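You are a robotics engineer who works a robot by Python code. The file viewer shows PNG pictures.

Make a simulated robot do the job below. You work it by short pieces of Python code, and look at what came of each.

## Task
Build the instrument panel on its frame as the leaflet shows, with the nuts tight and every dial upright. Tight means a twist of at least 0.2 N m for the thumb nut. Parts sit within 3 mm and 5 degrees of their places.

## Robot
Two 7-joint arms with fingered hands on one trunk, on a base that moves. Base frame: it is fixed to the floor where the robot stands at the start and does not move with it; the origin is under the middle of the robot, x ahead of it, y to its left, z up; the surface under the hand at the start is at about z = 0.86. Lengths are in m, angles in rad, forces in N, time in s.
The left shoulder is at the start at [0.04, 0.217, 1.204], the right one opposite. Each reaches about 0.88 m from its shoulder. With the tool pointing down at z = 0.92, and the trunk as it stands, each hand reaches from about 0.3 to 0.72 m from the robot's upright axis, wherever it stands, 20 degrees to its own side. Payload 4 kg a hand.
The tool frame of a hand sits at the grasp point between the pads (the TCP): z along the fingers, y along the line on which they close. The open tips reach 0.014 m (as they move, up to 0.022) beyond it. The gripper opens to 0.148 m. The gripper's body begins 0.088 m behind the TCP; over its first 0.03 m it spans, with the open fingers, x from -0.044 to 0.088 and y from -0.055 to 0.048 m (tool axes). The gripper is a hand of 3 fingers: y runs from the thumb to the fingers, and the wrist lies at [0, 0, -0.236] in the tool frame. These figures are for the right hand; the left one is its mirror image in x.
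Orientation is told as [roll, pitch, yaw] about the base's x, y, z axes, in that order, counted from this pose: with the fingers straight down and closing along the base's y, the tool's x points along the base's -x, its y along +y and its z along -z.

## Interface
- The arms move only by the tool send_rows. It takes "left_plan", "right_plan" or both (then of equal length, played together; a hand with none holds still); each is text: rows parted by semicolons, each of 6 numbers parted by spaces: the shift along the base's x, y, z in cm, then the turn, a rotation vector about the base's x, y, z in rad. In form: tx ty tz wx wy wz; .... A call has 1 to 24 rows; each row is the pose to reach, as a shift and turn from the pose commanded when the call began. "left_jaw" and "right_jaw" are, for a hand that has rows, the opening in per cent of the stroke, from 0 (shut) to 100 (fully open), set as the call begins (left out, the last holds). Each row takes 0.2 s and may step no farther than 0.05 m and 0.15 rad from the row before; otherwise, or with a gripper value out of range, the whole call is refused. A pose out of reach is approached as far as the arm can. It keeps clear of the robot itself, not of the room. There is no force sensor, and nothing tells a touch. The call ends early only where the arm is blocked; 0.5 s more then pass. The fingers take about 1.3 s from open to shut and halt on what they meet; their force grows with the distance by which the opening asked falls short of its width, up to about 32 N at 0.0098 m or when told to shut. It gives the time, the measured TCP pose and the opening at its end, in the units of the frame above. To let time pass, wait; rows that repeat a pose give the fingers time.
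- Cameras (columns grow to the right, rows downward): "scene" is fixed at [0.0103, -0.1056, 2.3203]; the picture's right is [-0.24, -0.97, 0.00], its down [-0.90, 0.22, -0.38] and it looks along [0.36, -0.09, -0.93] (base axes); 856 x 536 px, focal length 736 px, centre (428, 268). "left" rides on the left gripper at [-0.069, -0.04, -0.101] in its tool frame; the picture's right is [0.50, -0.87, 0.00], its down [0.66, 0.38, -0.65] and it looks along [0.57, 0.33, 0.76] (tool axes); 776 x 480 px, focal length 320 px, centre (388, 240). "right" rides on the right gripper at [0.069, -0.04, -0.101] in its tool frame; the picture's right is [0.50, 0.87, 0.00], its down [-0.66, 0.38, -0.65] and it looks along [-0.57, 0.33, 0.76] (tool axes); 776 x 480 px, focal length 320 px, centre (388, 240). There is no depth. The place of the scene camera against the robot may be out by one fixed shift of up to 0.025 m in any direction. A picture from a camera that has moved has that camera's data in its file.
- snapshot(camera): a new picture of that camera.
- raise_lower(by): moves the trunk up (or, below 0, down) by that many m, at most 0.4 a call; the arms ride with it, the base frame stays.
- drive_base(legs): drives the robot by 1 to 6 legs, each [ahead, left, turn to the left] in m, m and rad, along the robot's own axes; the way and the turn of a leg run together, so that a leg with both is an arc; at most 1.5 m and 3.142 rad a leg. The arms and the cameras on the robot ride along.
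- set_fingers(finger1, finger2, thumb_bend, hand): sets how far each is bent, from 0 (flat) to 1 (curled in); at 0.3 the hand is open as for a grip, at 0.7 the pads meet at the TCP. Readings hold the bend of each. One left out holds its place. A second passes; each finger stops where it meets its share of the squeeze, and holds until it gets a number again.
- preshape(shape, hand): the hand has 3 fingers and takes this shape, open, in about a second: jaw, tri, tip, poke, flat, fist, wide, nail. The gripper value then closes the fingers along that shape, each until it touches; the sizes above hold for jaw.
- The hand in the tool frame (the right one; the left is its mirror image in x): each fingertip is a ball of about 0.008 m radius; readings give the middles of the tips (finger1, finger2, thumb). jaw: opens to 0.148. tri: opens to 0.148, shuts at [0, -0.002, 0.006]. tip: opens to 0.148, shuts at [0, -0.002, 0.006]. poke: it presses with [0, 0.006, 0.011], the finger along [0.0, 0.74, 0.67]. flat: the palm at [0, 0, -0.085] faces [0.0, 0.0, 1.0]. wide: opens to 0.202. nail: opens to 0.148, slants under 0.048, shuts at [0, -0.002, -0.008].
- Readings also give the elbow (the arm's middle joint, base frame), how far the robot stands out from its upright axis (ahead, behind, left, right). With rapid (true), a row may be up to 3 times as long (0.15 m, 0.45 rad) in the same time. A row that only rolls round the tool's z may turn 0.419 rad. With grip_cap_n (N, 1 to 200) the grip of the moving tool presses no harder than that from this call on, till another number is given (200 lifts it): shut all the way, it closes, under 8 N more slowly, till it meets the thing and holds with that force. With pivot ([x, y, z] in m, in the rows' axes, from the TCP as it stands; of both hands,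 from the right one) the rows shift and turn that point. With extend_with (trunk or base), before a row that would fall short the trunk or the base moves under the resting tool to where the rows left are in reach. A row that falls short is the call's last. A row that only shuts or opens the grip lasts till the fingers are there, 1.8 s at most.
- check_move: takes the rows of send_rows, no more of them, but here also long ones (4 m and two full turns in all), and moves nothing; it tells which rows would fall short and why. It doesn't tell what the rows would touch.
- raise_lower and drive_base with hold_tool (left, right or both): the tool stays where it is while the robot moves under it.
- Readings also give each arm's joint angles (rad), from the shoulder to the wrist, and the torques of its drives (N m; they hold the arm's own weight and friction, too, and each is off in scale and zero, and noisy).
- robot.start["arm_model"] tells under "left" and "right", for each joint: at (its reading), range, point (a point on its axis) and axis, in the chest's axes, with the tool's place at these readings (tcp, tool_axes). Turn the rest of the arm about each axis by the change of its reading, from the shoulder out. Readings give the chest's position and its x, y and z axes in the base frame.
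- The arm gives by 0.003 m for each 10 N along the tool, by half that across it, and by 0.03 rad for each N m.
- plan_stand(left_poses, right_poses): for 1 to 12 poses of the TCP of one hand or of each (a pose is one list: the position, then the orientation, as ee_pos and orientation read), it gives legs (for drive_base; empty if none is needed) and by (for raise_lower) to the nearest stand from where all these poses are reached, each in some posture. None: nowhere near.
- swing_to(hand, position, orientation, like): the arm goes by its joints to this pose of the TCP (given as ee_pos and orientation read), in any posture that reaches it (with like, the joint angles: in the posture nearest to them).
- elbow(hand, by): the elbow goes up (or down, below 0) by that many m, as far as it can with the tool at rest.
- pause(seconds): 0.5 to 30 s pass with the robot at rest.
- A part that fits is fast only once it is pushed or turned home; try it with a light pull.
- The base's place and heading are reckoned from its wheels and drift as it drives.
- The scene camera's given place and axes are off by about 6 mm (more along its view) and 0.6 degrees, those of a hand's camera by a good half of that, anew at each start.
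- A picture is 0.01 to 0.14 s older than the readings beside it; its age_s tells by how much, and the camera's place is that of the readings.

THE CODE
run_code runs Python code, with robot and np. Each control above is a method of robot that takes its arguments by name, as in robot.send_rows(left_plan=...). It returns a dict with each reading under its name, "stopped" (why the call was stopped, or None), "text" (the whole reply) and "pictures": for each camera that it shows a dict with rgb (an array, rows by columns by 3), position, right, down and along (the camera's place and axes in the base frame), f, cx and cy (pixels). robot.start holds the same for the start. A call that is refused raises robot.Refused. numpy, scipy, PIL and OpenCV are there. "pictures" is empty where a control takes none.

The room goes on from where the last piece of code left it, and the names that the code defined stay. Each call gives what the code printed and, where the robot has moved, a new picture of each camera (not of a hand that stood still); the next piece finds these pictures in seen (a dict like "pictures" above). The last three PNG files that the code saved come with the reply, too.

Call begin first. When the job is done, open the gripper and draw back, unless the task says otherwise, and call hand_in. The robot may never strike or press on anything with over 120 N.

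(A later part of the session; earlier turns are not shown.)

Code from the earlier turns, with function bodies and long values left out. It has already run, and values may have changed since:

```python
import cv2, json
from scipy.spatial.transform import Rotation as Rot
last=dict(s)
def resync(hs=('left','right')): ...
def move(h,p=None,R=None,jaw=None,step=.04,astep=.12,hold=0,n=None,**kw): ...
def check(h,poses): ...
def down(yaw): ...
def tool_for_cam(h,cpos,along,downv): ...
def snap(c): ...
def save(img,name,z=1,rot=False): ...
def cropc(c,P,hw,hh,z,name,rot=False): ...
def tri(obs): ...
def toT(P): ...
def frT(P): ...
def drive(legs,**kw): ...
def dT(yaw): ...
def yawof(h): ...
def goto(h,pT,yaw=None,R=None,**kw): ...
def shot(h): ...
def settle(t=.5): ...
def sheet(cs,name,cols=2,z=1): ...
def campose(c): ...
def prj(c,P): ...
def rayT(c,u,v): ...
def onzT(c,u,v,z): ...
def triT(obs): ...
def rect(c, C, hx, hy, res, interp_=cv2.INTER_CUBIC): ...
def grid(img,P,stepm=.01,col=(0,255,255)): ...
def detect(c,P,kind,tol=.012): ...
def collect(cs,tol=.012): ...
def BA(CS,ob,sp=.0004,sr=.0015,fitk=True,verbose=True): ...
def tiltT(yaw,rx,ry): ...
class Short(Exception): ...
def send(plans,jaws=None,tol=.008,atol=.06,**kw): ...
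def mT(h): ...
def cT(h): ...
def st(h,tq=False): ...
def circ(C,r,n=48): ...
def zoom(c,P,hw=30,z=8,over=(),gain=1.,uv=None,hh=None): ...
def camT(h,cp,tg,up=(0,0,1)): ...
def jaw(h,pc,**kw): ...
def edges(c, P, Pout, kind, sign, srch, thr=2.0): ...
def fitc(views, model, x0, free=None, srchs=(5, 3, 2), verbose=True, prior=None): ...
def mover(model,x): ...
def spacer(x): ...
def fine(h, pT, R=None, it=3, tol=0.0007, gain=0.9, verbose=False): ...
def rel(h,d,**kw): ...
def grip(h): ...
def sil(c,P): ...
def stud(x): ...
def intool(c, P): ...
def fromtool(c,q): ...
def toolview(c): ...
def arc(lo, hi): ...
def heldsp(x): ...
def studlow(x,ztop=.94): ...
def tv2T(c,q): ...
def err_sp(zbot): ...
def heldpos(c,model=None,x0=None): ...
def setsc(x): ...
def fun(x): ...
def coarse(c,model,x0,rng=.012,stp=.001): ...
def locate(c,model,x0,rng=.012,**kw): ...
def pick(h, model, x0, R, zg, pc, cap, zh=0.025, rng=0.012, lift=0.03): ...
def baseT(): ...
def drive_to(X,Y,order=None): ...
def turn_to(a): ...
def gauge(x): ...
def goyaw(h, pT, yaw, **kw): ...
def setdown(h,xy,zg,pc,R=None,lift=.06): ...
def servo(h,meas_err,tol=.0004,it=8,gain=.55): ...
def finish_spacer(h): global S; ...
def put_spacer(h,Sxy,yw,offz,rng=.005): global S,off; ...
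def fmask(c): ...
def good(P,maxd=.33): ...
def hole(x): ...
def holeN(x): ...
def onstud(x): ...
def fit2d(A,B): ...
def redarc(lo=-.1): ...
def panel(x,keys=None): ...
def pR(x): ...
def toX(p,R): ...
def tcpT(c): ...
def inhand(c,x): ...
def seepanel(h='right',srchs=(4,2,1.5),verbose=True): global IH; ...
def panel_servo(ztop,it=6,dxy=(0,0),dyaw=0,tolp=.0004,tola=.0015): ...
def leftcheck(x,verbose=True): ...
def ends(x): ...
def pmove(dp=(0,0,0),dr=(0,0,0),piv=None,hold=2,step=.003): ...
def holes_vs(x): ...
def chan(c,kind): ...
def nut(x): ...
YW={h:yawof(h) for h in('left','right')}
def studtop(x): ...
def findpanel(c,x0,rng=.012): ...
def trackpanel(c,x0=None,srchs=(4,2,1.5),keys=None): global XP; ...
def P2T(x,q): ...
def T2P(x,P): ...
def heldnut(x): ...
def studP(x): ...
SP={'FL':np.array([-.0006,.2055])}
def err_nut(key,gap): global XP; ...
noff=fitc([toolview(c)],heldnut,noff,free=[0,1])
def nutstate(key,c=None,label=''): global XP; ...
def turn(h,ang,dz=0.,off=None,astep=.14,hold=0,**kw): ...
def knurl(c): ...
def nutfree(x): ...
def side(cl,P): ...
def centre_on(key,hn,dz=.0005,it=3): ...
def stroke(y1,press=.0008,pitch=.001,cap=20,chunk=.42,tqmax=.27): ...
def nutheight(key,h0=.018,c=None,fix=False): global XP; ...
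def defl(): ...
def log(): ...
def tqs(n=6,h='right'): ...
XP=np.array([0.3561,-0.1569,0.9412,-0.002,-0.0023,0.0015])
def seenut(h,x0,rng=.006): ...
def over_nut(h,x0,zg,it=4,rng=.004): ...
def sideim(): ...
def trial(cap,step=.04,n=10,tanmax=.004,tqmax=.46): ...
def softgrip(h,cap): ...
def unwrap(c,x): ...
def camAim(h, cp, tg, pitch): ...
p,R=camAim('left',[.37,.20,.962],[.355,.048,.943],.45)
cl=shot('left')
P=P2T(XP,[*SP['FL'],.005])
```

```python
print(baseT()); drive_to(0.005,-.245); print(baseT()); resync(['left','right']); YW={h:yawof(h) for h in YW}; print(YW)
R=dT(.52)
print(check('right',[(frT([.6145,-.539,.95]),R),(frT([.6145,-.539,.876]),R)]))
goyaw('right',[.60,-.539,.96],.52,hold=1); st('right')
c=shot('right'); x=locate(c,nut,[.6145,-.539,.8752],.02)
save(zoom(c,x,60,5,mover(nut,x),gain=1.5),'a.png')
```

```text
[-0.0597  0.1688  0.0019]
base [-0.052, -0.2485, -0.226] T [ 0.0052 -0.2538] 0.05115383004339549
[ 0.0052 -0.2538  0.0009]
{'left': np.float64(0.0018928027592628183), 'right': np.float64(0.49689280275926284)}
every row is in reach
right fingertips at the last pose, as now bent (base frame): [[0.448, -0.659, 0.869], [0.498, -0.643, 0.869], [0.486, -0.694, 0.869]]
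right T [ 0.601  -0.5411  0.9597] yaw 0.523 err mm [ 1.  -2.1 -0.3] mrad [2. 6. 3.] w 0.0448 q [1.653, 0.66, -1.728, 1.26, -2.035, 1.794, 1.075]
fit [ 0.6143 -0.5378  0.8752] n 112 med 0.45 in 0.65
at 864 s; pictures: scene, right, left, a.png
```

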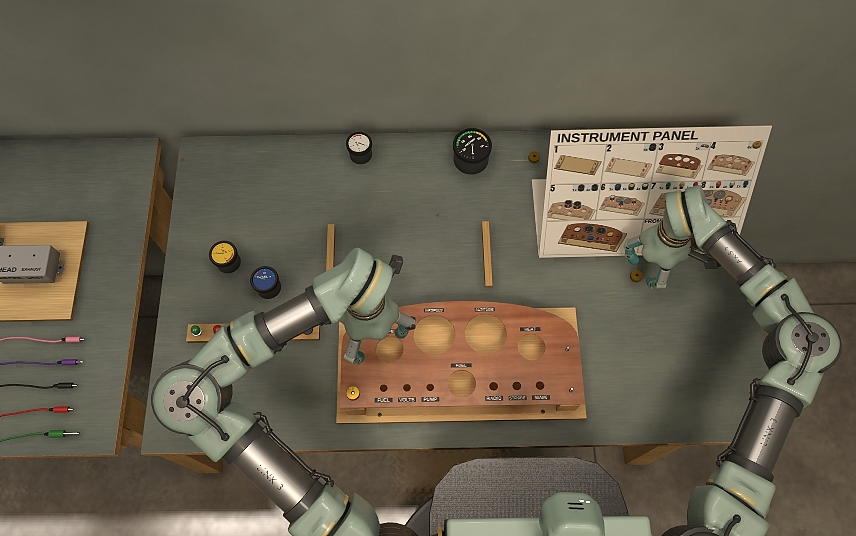

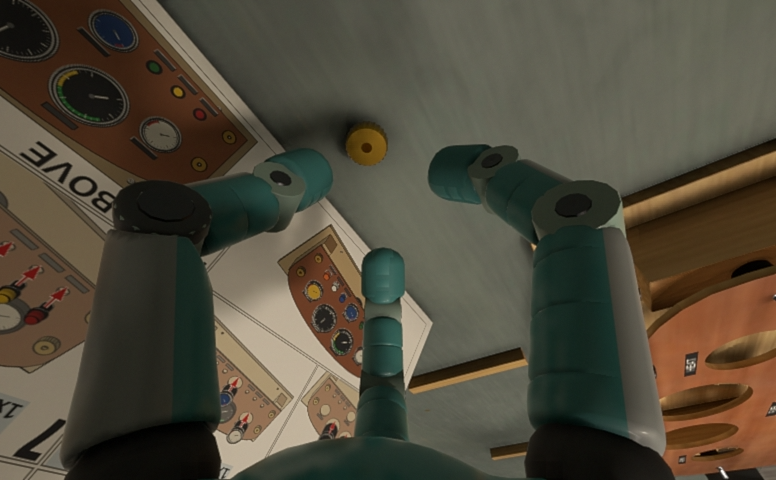

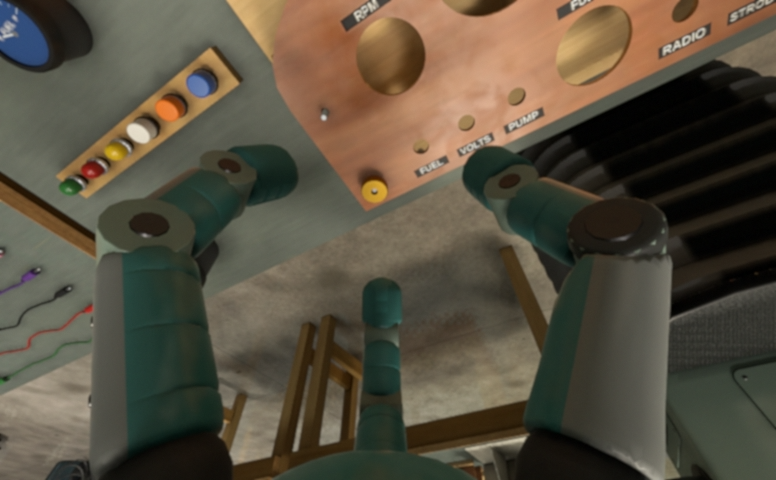

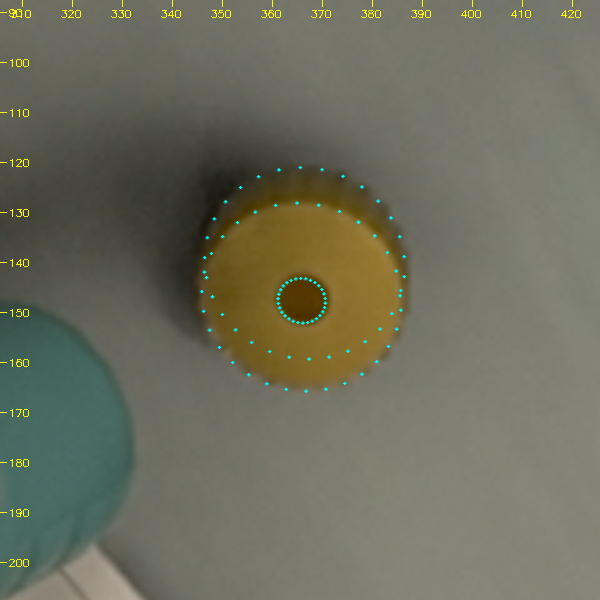

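```python
x,c0,c1,c2=pick('right',nut,x,dT(.52),.8758,29,7,zh=.025,rng=.004,lift=.03)
jaw('right',0,grip_cap_n=10); log()
c=shot('right'); xh=fitc([toolview(c)],heldnut,noff,free=[0,1]); print(xh-noff)
xh3=fitc([toolview(c)],heldnut,xh,free=[0,1,2]); print(xh3)
save(zoom(toolview(c),xh,50,6,mover(heldnut,xh),gain=1.5),'a.png')
```

```text
fit [ 0.6143 -0.5378  0.8752] n 112 med 0.46 in 0.67
fit [ 0.6142 -0.5385  0.8752] n 112 med 0.70 in 0.51
fine [-0.8496  0.8451  0.5   ]
right w 0.0206 bend [0.64, 0.64, 0.65] tips [[0.0159, 0.0088, 0.0066], [-0.0169, 0.01, 0.0064], [0.0, -0.0187, 0.0056]]
right w 0.0206 bend [0.64, 0.64, 0.65] tips [[0.0159, 0.0088, 0.0066], [-0.0169, 0.01, 0.0064], [0.0, -0.0187, 0.0056]]
yaw 0.52 tq7 0.02 w 0.0209 rad [18.2 19.4 17. ] tan [-0.3 -0.2 -0.6] z [6.6 4.8 5.9] err [-0.1 -1.3 -0.7] yawerr -0.001
fit [ 0.001   0.0015 -0.0003] n 91 med 0.47 in 0.63
[0.0002 0.0009 0.    ]
fit [ 0.0015  0.0018 -0.001 ] n 91 med 0.46 in 0.66
[ 0.0015  0.0018 -0.001 ]
at 874 s; pictures: scene, right, pick.png, a.png
```

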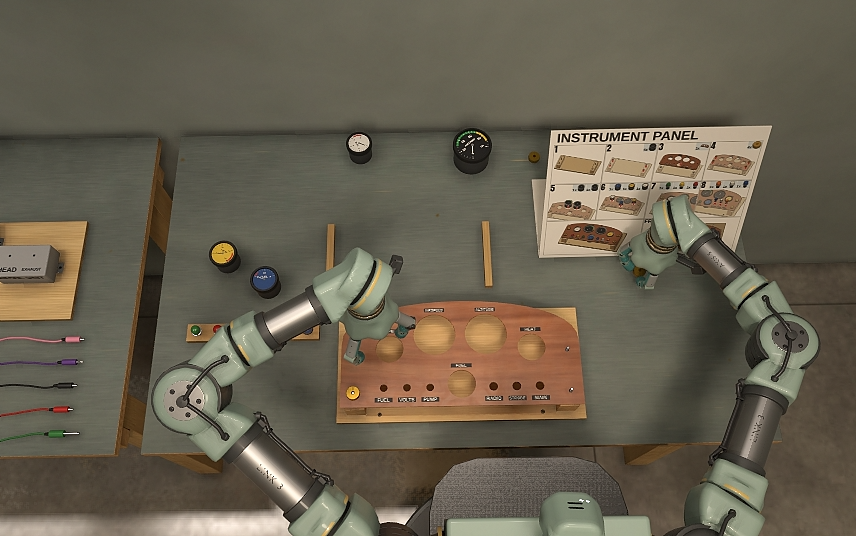

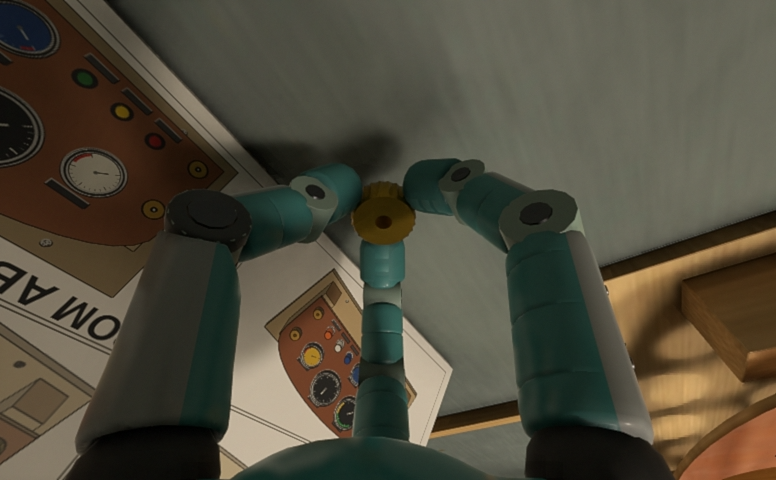

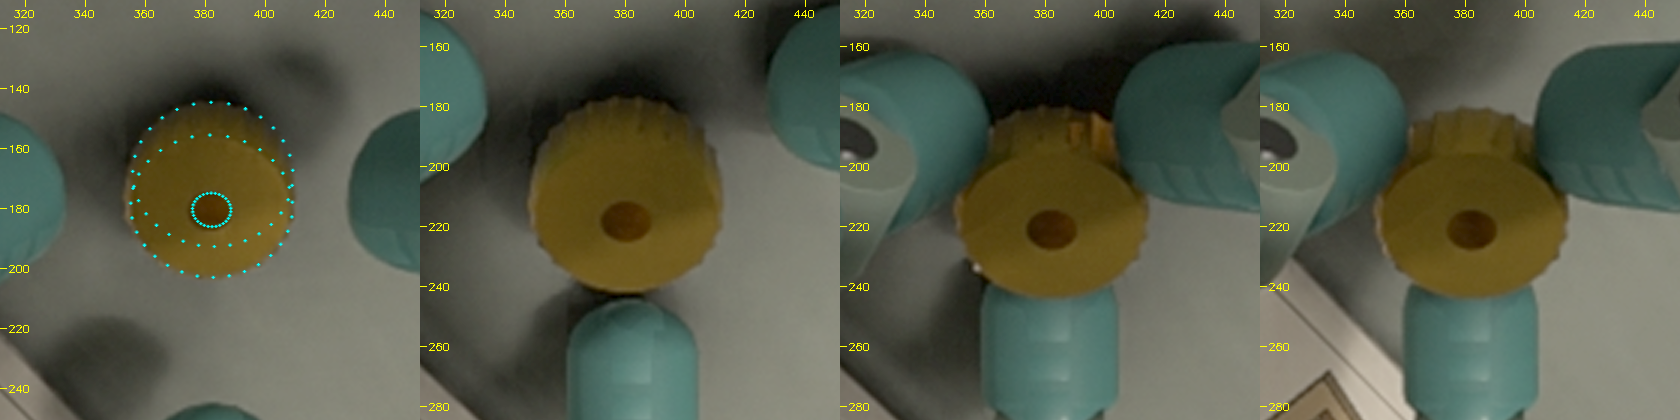

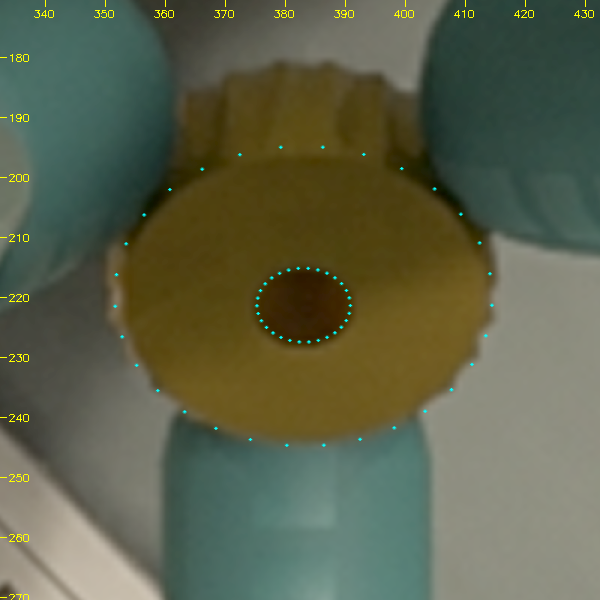

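```python
noff=xh.copy()
rel('right',[-.03,0,.10],step=.03); goyaw('right',[.437,-.362,1.005],.8,hold=2); st('right')
c=shot('right'); x=findpanel(c,XP,.015); x=trackpanel(c,x); print(x,trackpanel.info); XP=x.copy()
s0=P2T(x,[.08,-.205,0]); s=locate(c,studP,s0,.003); print(T2P(x,s))
from PIL import Image
sheet([zoom(c,s,30,10,mover(studP,s),gain=1.5),zoom(c,None,230,2,mover(panel,x),uv=(500,240),gain=1.3)],'a.png',2)
```

```text
right T [ 0.4365 -0.3638  1.0049] yaw 0.798 err mm [-0.5 -1.8 -0.1] mrad [ 1.  1. -2.] w 0.0205 q [1.707, 0.555, -1.597, 2.002, -2.058, 1.895, 1.606]
fit [ 0.3556 -0.1585  0.9413 -0.002  -0.0023  0.    ] n 271 med 0.20 in 0.87
[ 0.3556 -0.1585  0.9413 -0.0015 -0.0007 -0.    ] (274, 0.18786836568528462, 0.864963503649635)
fit [ 0.4363 -0.3647  0.9416] n 70 med 0.46 in 0.71
[ 0.0807 -0.2062 -0.    ]
at 877 s; pictures: scene, right, a.png
```

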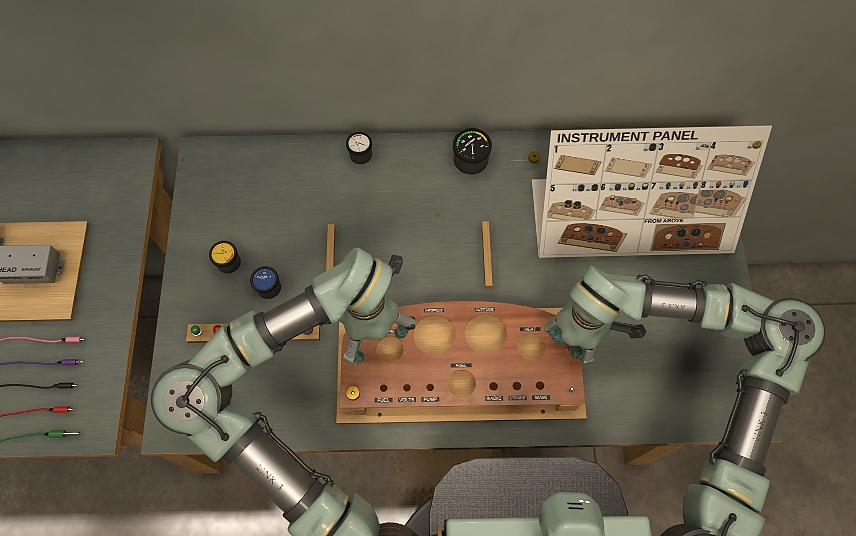

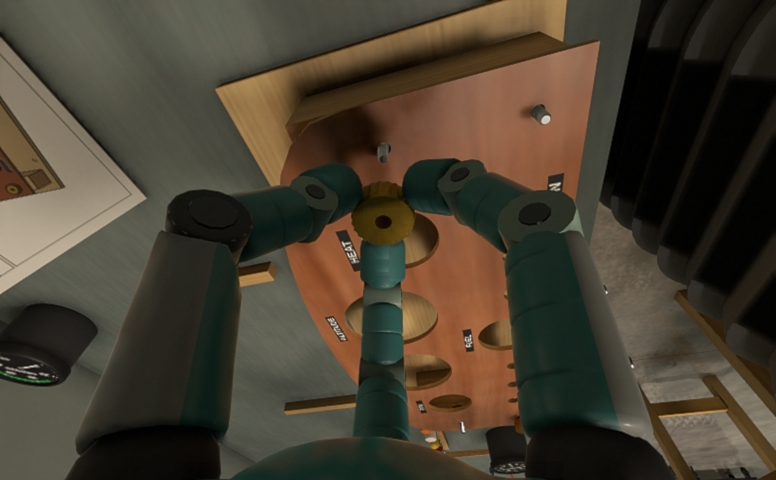

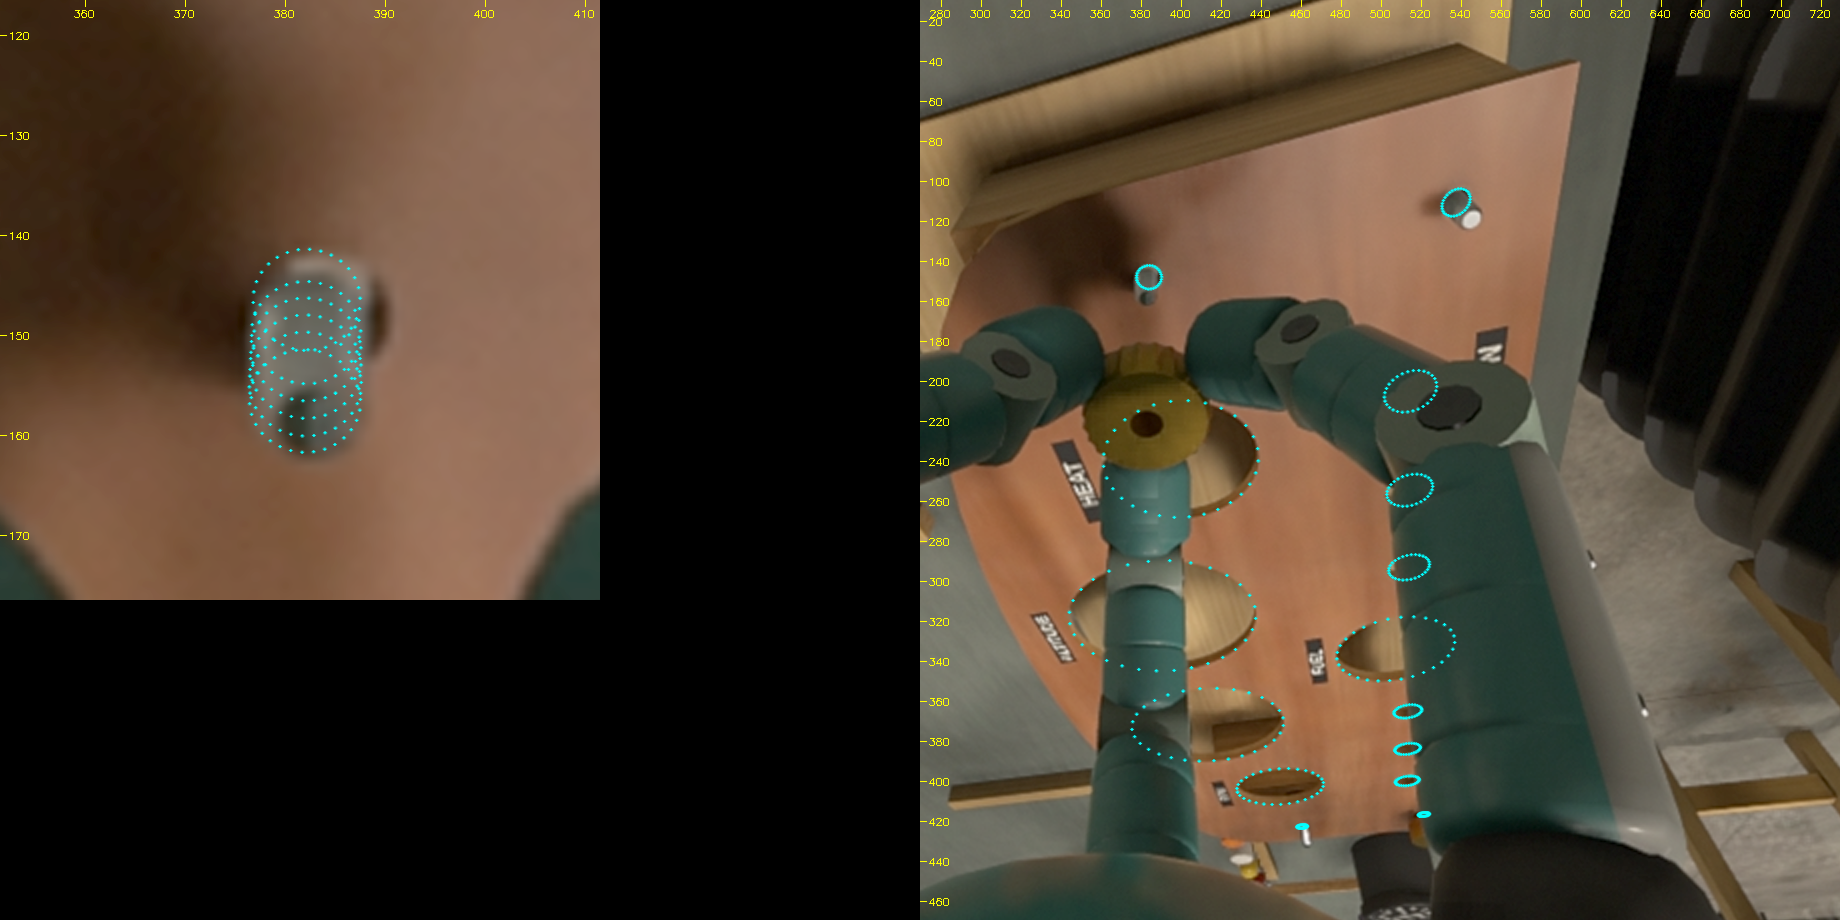

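```python
SP['BR']=(.0806,-.2056)
c,e=servo('right',err_nut('BR',.012),it=3)
c,e=servo('right',err_nut('BR',.0025),it=8)
print(trackpanel.info); nutstate('BR',c)
for i in range(4):
    rel('right',[0,0,-.0015],hold=1); c,B,rise=nutstate('BR')
    if rise>.0012: break
save(zoom(c,None,90,4,uv=(382,205),gain=1.5),'a.png')
```

```text
err mm [  0.    -1.95 -22.43] z 1.0049
  err mm [ 0.06 -0.88 -4.4 ] z 0.9878
  err mm [-0.06 -1.15 -0.72] z 0.9844
  end err mm [0.18 0.03 0.22]
  err mm [ 0.21 -0.01 -9.24] z 0.9837
  err mm [-0.51  0.85 -2.32] z 0.9743
  err mm [ 0.39  0.38 -0.36] z 0.9740
  err mm [ 0.13 -0.3   0.18] z 0.9756
(210, 0.16345478628338134, 0.8952380952380953)
 bottom vs tip mm [-0.1  0.1  2.4] rise in hand 0.5 side -0.4 zerr 1.5 tq7 -0.03 q7 1.63 n 216
 bottom vs tip mm [ 0.2 -0.4  1.1] rise in hand 0.5 side -0.4 zerr -0.2 tq7 0.07 q7 1.63 n 215
 bottom vs tip mm [-0.3 -0.4 -1.6] rise in hand 0.5 side -0.4 zerr -1.5 tq7 -0.01 q7 1.634 n 211
 bottom vs tip mm [ 0.  -0.4 -2.2] rise in hand 0.2 side -0.5 zerr -0.7 tq7 -0.01 q7 1.634 n 211
 bottom vs tip mm [-0.1 -0.3 -2.6] rise in hand 0.5 side -0.4 zerr 0.4 tq7 0.06 q7 1.634 n 215
at 884 s; pictures: scene, right, a.png
```

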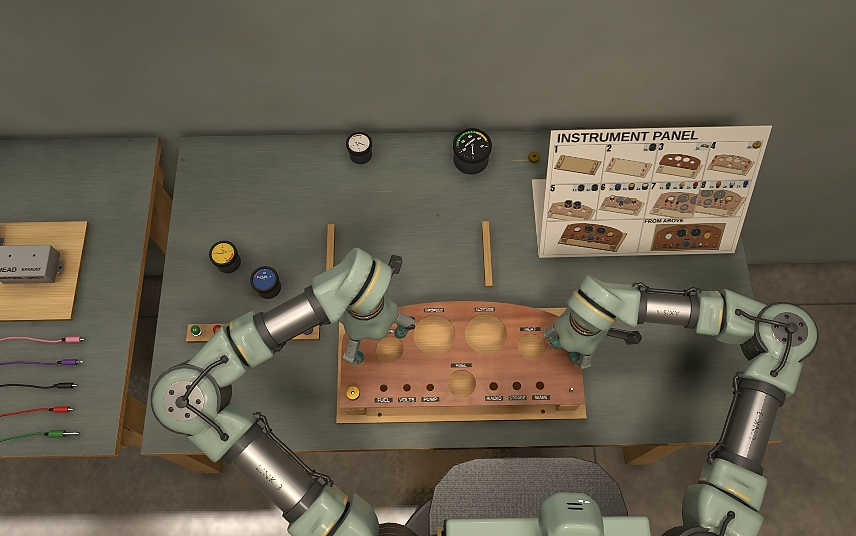

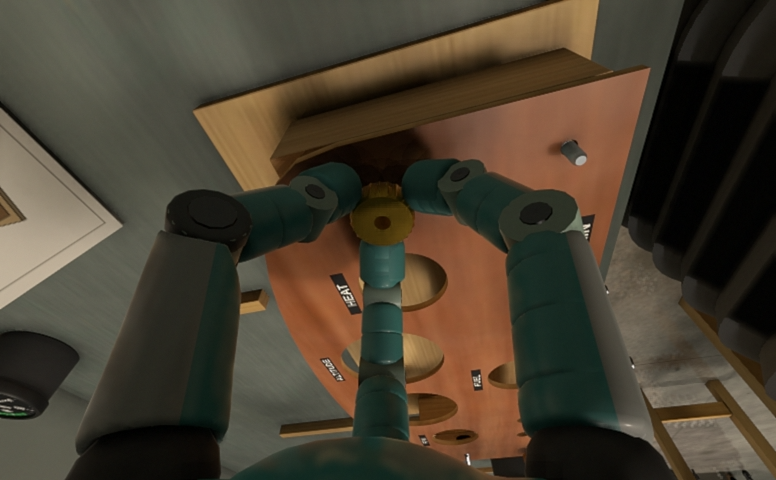

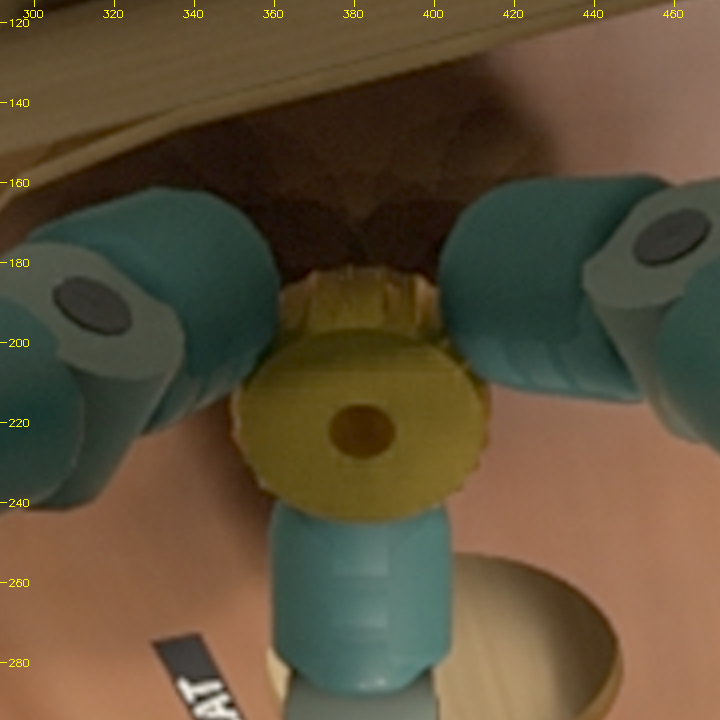

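```python
for i in range(6):
    rel('right',[0,0,-.0012],hold=1); c,B,rise=nutstate('BR'); print(last['right_joint torques'], mT('right')[0])
    if rise>.0013 or B[2]<-.0088: break
save(zoom(c,None,90,4,uv=(382,205),gain=1.5),'a.png')
```

```text
bottom vs tip mm [ 0.  -0.2 -5. ] rise in hand 0.6 side -0.1 zerr -0.9 tq7 0.08 q7 1.635 n 212
[13.42, -0.13, 6.68, 0.56, -0.03, 0.02, 0.08] [ 0.4367 -0.3669  0.966 ]
 bottom vs tip mm [ 0.1  0.  -6.4] rise in hand 0.5 side -0.2 zerr -0.4 tq7 0.02 q7 1.637 n 214
[13.4, 0.0, 7.01, 0.6, 0.04, -0.19, 0.02] [ 0.4372 -0.3663  0.9653]
 bottom vs tip mm [ 0.3  0.4 -7.9] rise in hand 0.5 side -0.2 zerr -0.8 tq7 0.09 q7 1.639 n 217
[13.39, -0.73, 7.13, 0.51, 0.08, -0.17, 0.09] [ 0.4375 -0.3663  0.9637]
 bottom vs tip mm [ 0.3  0.2 -8.8] rise in hand 0.5 side -0.1 zerr -1.7 tq7 0.09 q7 1.639 n 222
[13.3, -0.05, 6.87, 0.29, -0.1, -0.18, 0.09] [ 0.438  -0.3652  0.9616]
 bottom vs tip mm [  0.1   0.5 -10.2] rise in hand 0.9 side 0.2 zerr -0.5 tq7 0.07 q7 1.639 n 208
[13.68, -0.07, 6.72, 0.2, -0.2, -0.06, 0.07] [ 0.4377 -0.3649  0.9616]
at 887 s; pictures: scene, right, a.png
```

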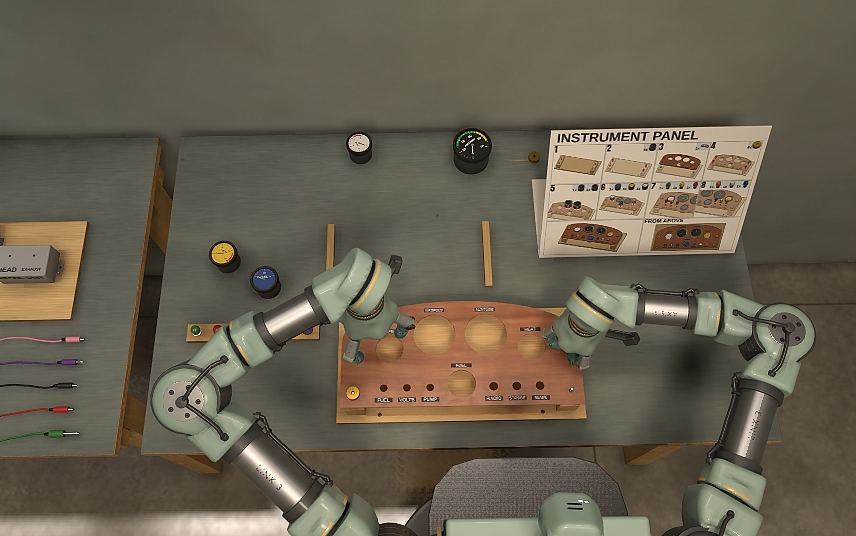

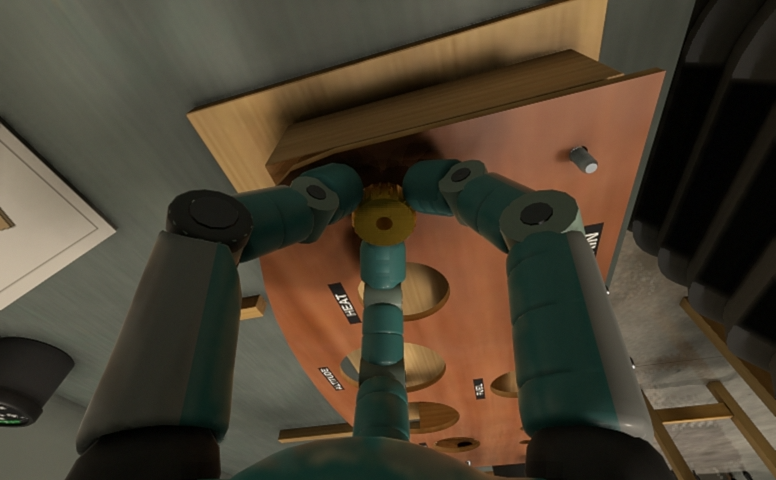

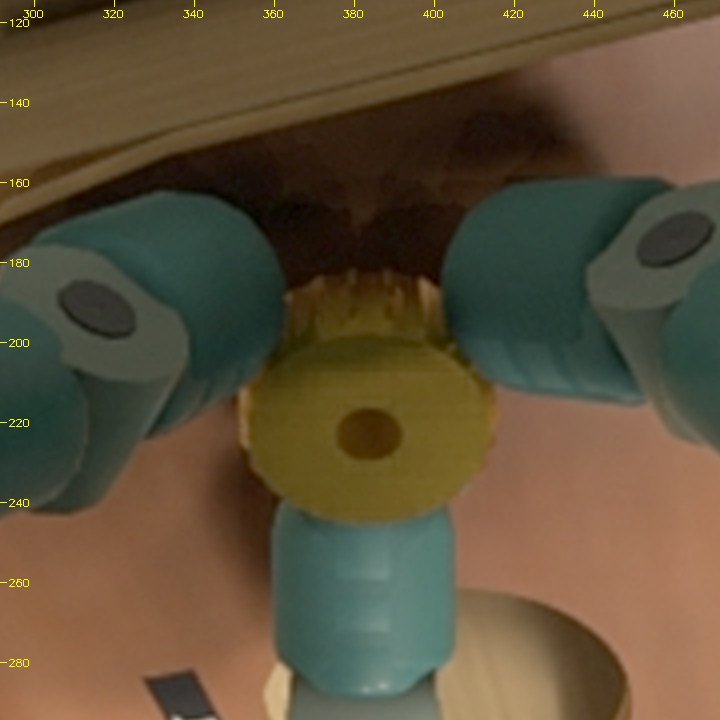

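```python
def q7(h='right'): return last[h+'_joint angles'][6]
def stroke2(q1=2.78,press=.0006,pitch=.001,chunk=.28,tqmax=.22):
    rel('right',[0,0,-press]); T_=[]; hit=False; y0=YW['right']
    while q7()<q1-.02:
        a=min(chunk,q1-q7()); turn('right',-a,-pitch*a/6.283); tq=last['right_joint torques'][6]; T_.append(tq)
        rad,tn,zz=defl()
        if tq>tqmax or np.abs(tn).max()>.004 or rad.mean()<.015: hit=True; break
    print('tq7',T_); log(); return hit,y0-YW['right']
def rewind(xn,zg,q0=-2.78):
    jaw('right',30); resync(['right'])
    goyaw('right',np.r_[cT('right')[:2],zg+.001],YW['right']+q7()-q0,astep=.14,hold=1)
    return over_nut('right',xn,zg,it=4)
hit,a=stroke2(press=0.0003)
xn=np.r_[mT('right')[0][:2],.9618]
xn=rewind(xn,xn[2]-.0002); c=shot('right'); save(zoom(c,xn,50,6,mover(nutfree,xn),gain=1.5),'a.png')
print(fitc([c],nutfree,xn,free=[0,1,2]))
```

```text
tq7 [0.11, 0.04, 0.16, 0.15, 0.12]
yaw -0.44 tq7 0.12 w 0.0197 rad [19.6 18.6 16.8] tan [-0.1 -1.3 -0.6] z [6.3 5.  6.6] err [ 0.1 -0.6 -0.6] yawerr -0.000
 nut [ 0.4368 -0.3638  0.9618] [106.     0.45   0.72] e [-0.7  1.8 -1.2]
 nut [ 0.4367 -0.3641  0.9618] [108.     0.44   0.69] e [-1.1  1.   0. ]
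 nut [ 0.4363 -0.3649  0.9618] [109.     0.49   0.72] e [ 0.6 -0.4 -1.2]
 nut [ 0.4367 -0.3634  0.9618] [109.     0.49   0.71] e [ 0.2 -0.1  0. ]
fit [ 0.4355 -0.3624  0.9639] n 107 med 0.34 in 0.65
[ 0.4355 -0.3624  0.9639]
at 905 s; pictures: scene, right, a.png
```

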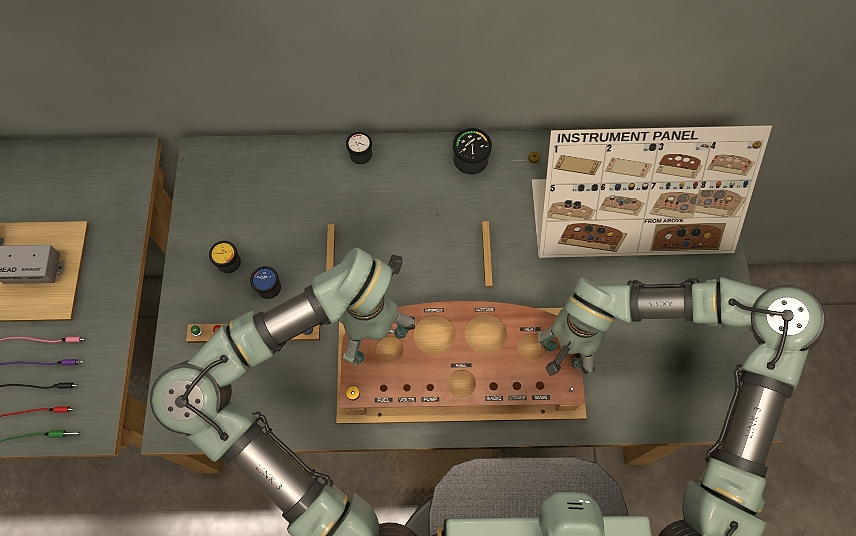

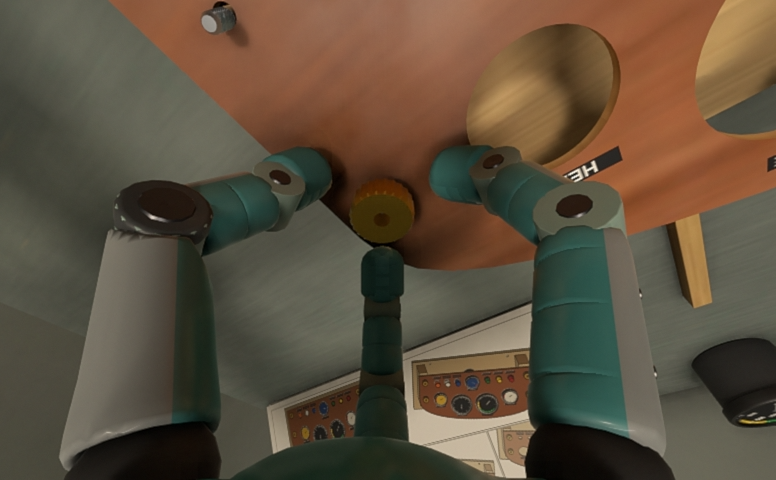

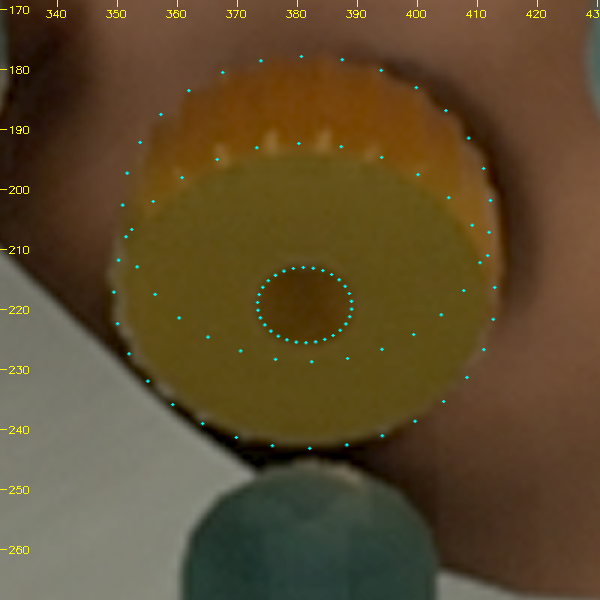

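```python
for k in range(3):
    softgrip('right',10); log()
    hit,a=stroke2()
    xn[2]-=.001*a/6.283
    if hit: break
    xn=rewind(xn,max(xn[2],.9575))
c=shot('right'); save(zoom(c,xn,50,6,mover(nutfree,xn),gain=1.5),'a.png'); print(hit,xn)
```

```text
yaw 5.11 tq7 0.05 w 0.0202 rad [18.8 18.2 16.9] tan [ 0.4 -0.3 -0.3] z [5.8 6.  6.2] err [-0.5  0.8  0.5] yawerr 0.004
tq7 [0.05, 0.13, 0.13, 0.12, 0.11, 0.12, 0.13, 0.12, 0.09, 0.07, 0.14, 0.13, 0.11, 0.12, 0.13, 0.14, 0.12, 0.13, 0.12, 0.12, 0.14]
yaw -0.44 tq7 0.14 w 0.0212 rad [17.3 18.  18.9] tan [-0.1  1.2 -0.2] z [5.1 6.1 6. ] err [ 0.2  1.5 -0.8] yawerr 0.003
 nut [ 0.4361 -0.3643  0.9609] [105.     0.44   0.73] e [ 0.3 -1.2 -2. ]
 nut [ 0.4373 -0.364   0.9609] [103.     0.45   0.83] e [ 0.9  0.  -1. ]
 nut [ 0.4358 -0.3649  0.9609] [102.     0.38   0.73] e [-0.5  0.8  0.7]
 nut [ 0.4361 -0.3635  0.9609] [107.     0.48   0.65] e [-0.3 -0.3  0.9]
yaw 5.13 tq7 0.01 w 0.0225 rad [19.  18.7 18.7] tan [-0.2  0.4 -0.2] z [5.7 6.3 4.3] err [-0.7 -0.5 -0.9] yawerr 0.001
tq7 [0.14, 0.13, 0.15, 0.14, 0.12, 0.14, 0.14, 0.14, 0.13, 0.14, 0.14, 0.13, 0.12, 0.13, 0.14, 0.14, 0.14, 0.03, 0.14, 0.13, 0.14]
yaw -0.44 tq7 0.14 w 0.0219 rad [18.  18.6 17.9] tan [-0.8 -0.2 -0.1] z [6.5 4.7 6.8] err [-0.6 -0.9  0.6] yawerr 0.003
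 nut [ 0.4353 -0.364   0.96  ] [107.     0.42   0.75] e [ 0.7 -0.2 -0.8]
 nut [ 0.4365 -0.3638  0.96  ] [108.     0.47   0.71] e [-0.4  1.   1.1]
 nut [ 0.436  -0.3631  0.96  ] [107.     0.43   0.7 ] e [-0.7  0.5  0.6]
 nut [ 0.4366 -0.3636  0.96  ] [105.     0.36   0.7 ] e [-0.2 -0.1 -0.1]
yaw 5.13 tq7 0.02 w 0.0222 rad [17.  19.6 18. ] tan [-0.4  0.5 -0.4] z [6.8 4.9 5.5] err [ 0.   0.5 -1.6] yawerr -0.001
tq7 [0.14, 0.13, 0.12, 0.14, 0.12, 0.11, 0.14, 0.13, 0.12, 0.13, 0.13, 0.12, 0.13, 0.11, 0.13, 0.13, 0.13, 0.13, 0.14, 0.08]
yaw -0.40 tq7 0.08 w 0.0218 rad [17.3 19.5 18. ] tan [-0.3  0.6 -0.4] z [6.4 6.4 5.5] err [-0.7  0.2  0.4] yawerr 0.001
 nut [ 0.4361 -0.3649  0.9591] [108.     0.41   0.79] e [ 0.5 -0.7 -0.5]
 nut [ 0.4361 -0.3649  0.9591] [108.     0.38   0.78] e [ 0.3 -0.8 -0.6]
 nut [ 0.4365 -0.3632  0.9591] [108.     0.41   0.72] e [-0.6  0.2  0.4]
False [ 0.4365 -0.3632  0.9591]
at 1006 s; pictures: scene, a.png
```

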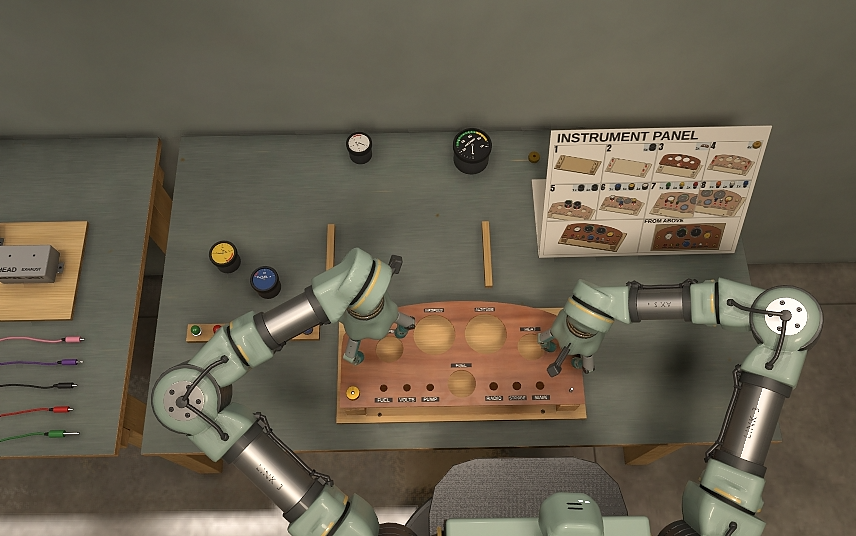

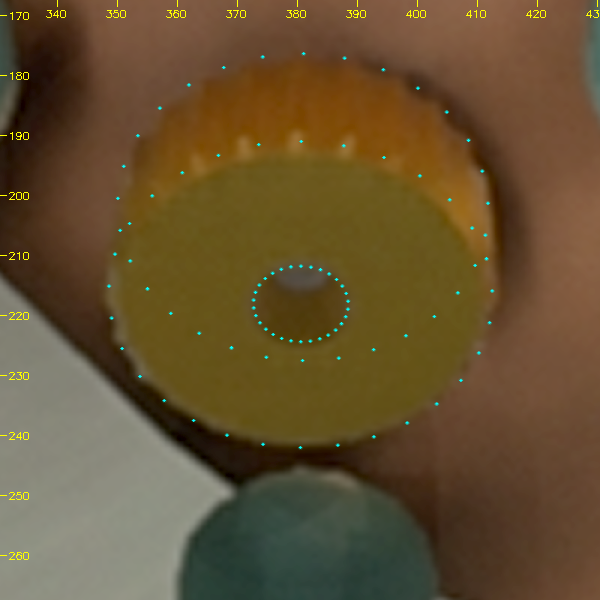

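```python
for k in range(3):
    softgrip('right',10); log()
    hit,a=stroke2(press=.0003)
    xn[2]-=.001*a/6.283
    if hit: break
    xn=rewind(xn,max(xn[2],.9575))
c=shot('right'); save(zoom(c,None,50,6,uv=(382,210),gain=1.5),'a.png'); print(hit,xn,q7())
```

```text
yaw 5.15 tq7 0.04 w 0.0228 rad [18.1 18.3 18.6] tan [0.1 1.2 0.1] z [6.1 6.1 5.5] err [0.3 0.7 0.3] yawerr 0.002
tq7 [0.03, 0.13, 0.14, 0.13, 0.13, 0.01, 0.13, 0.06, 0.13, 0.12, 0.11, 0.13, 0.07, 0.14, 0.13, 0.12, 0.01, 0.14, 0.07, 0.11, 0.16]
yaw -0.42 tq7 0.16 w 0.0223 rad [17.2 15.8 16.9] tan [-0.4 -0.6  0.7] z [5.7 4.4 5.1] err [-0.1  0.   0.9] yawerr 0.009
 nut [ 0.4358 -0.3619  0.9583] [108.     0.45   0.77] e [-1.5  1.2  0.2]
 nut [ 0.4358 -0.3645  0.9583] [108.     0.47   0.77] e [ 0.6 -1.1 -0.6]
 nut [ 0.4373 -0.3648  0.9583] [108.     0.36   0.81] e [ 1.3 -0.3 -0.9]
 nut [ 0.4368 -0.3636  0.9583] [108.     0.48   0.78] e [-1.2  0.9  1.7]
yaw 5.14 tq7 0.03 w 0.0228 rad [18.4 19.2 17.9] tan [-0.9  0.8  0.8] z [6.5 5.5 5.2] err [ 0.8  0.2 -1.1] yawerr 0.000
tq7 [0.1, 0.18, 0.17, 0.28]
yaw 4.02 tq7 0.28 w 0.0217 rad [18.8 17.9 17.3] tan [-0.3 -1.6  0.4] z [6.  5.7 4.9] err [ 1.   0.3 -0.8] yawerr 0.003
True [ 0.4368 -0.3636  0.9581] -1.408
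at 1049 s; pictures: scene, right, a.png
```

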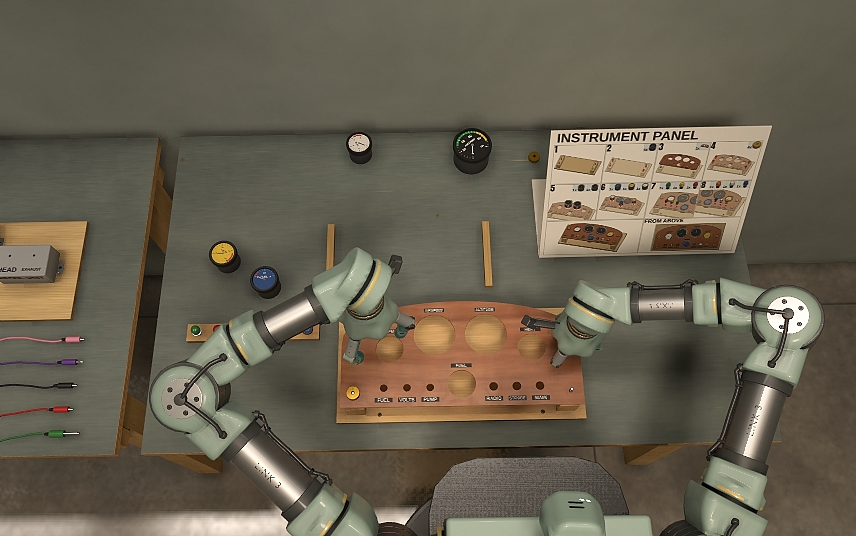

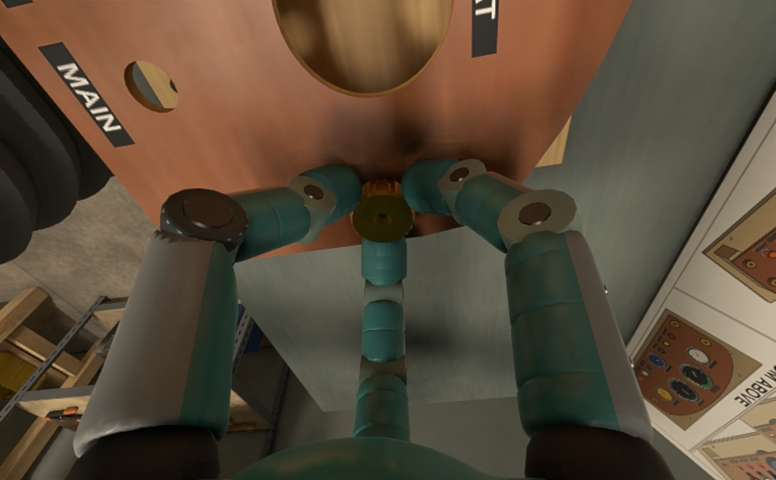

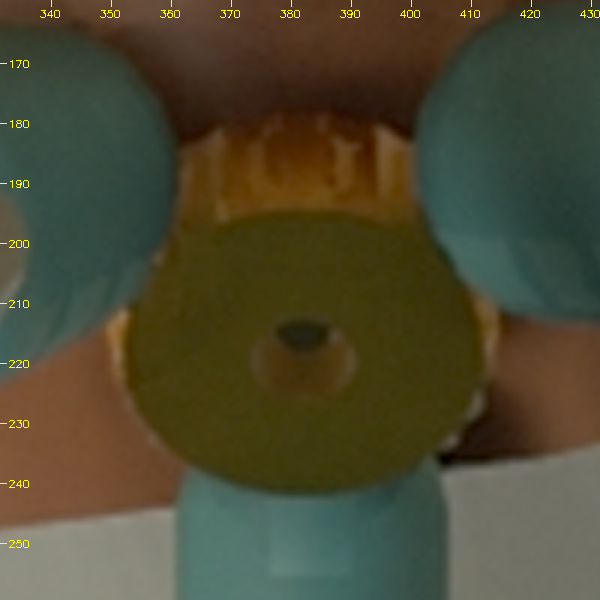

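```python
def unwrap(c,x,a0):
    x=locate(c,nutfree,x,.003,verbose=False)
    a=a0+np.radians(np.arange(-60,60,.2)); z=np.arange(-.009,-.001,.0002)
    P=np.stack([x[0]+.0126*np.cos(a)[None]+0*z[:,None],x[1]+.0126*np.sin(a)[None]+0*z[:,None],x[2]+z[:,None]+0*a[None]],-1)
    uv=prj(c,P).astype(np.float32); im=cv2.remap(c['rgb'],uv[...,0],uv[...,1],cv2.INTER_CUBIC).astype(float)
    return np.clip(im*2.,0,255).astype(np.uint8)
def tighten(xn,n=10,step=.04,tqmax=.45,tanmax=.0045):
    K=[shot('right')]; r0=defl()[0].mean(); T_=[]
    for i in range(n):
        turn('right',-step,hold=1); t,*_=log(); T_.append(t); K.append(shot('right')); rad,tn,zz=defl()
        if np.abs(tn).max()>tanmax or rad.mean()<min(r0-.002,.0155) or t>tqmax or q7()>2.85: break
    d=campose(K[len(K)//2])[0]-xn; a0=np.arctan2(d[1],d[0])
    tighten.pic=np.concatenate([unwrap(k,xn,a0) for k in K],0).repeat(1,0).repeat(2,1)
    return T_
tighten(xn,n=12); save(tighten.pic,'a.png')
```

```text
yaw 3.98 tq7 0.24 w 0.0213 rad [18.8 18.  17.3] tan [-0.3 -0.6  0.4] z [6.  6.2 4.9] err [ 0.9  0.4 -0.8] yawerr 0.000
yaw 3.94 tq7 0.28 w 0.0213 rad [18.8 18.  17.3] tan [-0.3 -0.6  0.4] z [6.  6.2 4.9] err [ 0.9  0.4 -0.8] yawerr 0.008
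yaw 3.90 tq7 0.27 w 0.0213 rad [17.4 18.  17.3] tan [-0.1 -0.6  0.4] z [6.8 6.2 4.9] err [ 1.   0.5 -0.6] yawerr 0.008
yaw 3.86 tq7 0.29 w 0.0213 rad [18.  18.  17.3] tan [ 1.6 -0.6  0.4] z [5.5 6.2 4.9] err [ 0.9  0.4 -0.5] yawerr 0.005
yaw 3.82 tq7 0.27 w 0.0212 rad [18.  18.  17.3] tan [ 1.6 -0.6  0.4] z [5.5 6.2 4.9] err [ 1.   0.4 -0.5] yawerr 0.004
yaw 3.78 tq7 0.30 w 0.0212 rad [18.  18.  17.3] tan [ 1.6 -0.6  0.4] z [5.5 6.2 4.9] err [ 1.   0.4 -0.7] yawerr 0.009
yaw 3.74 tq7 0.29 w 0.0212 rad [18.  18.  17.3] tan [ 1.6 -0.6  0.4] z [5.5 6.2 4.9] err [ 1.1  0.4 -0.8] yawerr 0.008
yaw 3.70 tq7 0.29 w 0.0212 rad [18.  18.6 18.5] tan [ 1.6  0.2 -0.3] z [5.5 6.3 5.4] err [ 1.2  0.3 -0.5] yawerr 0.008
yaw 3.66 tq7 0.31 w 0.0212 rad [17.4 18.6 18.5] tan [ 0.1  0.2 -0.3] z [5.7 6.3 5.4] err [ 1.2  0.3 -0.6] yawerr 0.005
yaw 3.62 tq7 0.33 w 0.0212 rad [17.4 18.6 18.5] tan [ 0.1  0.2 -0.3] z [5.7 6.3 5.4] err [ 1.4  0.  -0.6] yawerr 0.005
yaw 3.58 tq7 0.33 w 0.0213 rad [17.4 18.6 18.5] tan [ 0.1  0.2 -0.3] z [5.7 6.3 5.4] err [ 1.3  0.  -0.5] yawerr 0.007
yaw 3.54 tq7 0.31 w 0.0213 rad [17.4 18.6 18.5] tan [ 0.1  0.2 -0.3] z [5.7 6.3 5.4] err [ 1.5 -0.  -0.6] yawerr 0.009
at 1056 s; pictures: scene, right, a.png
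```

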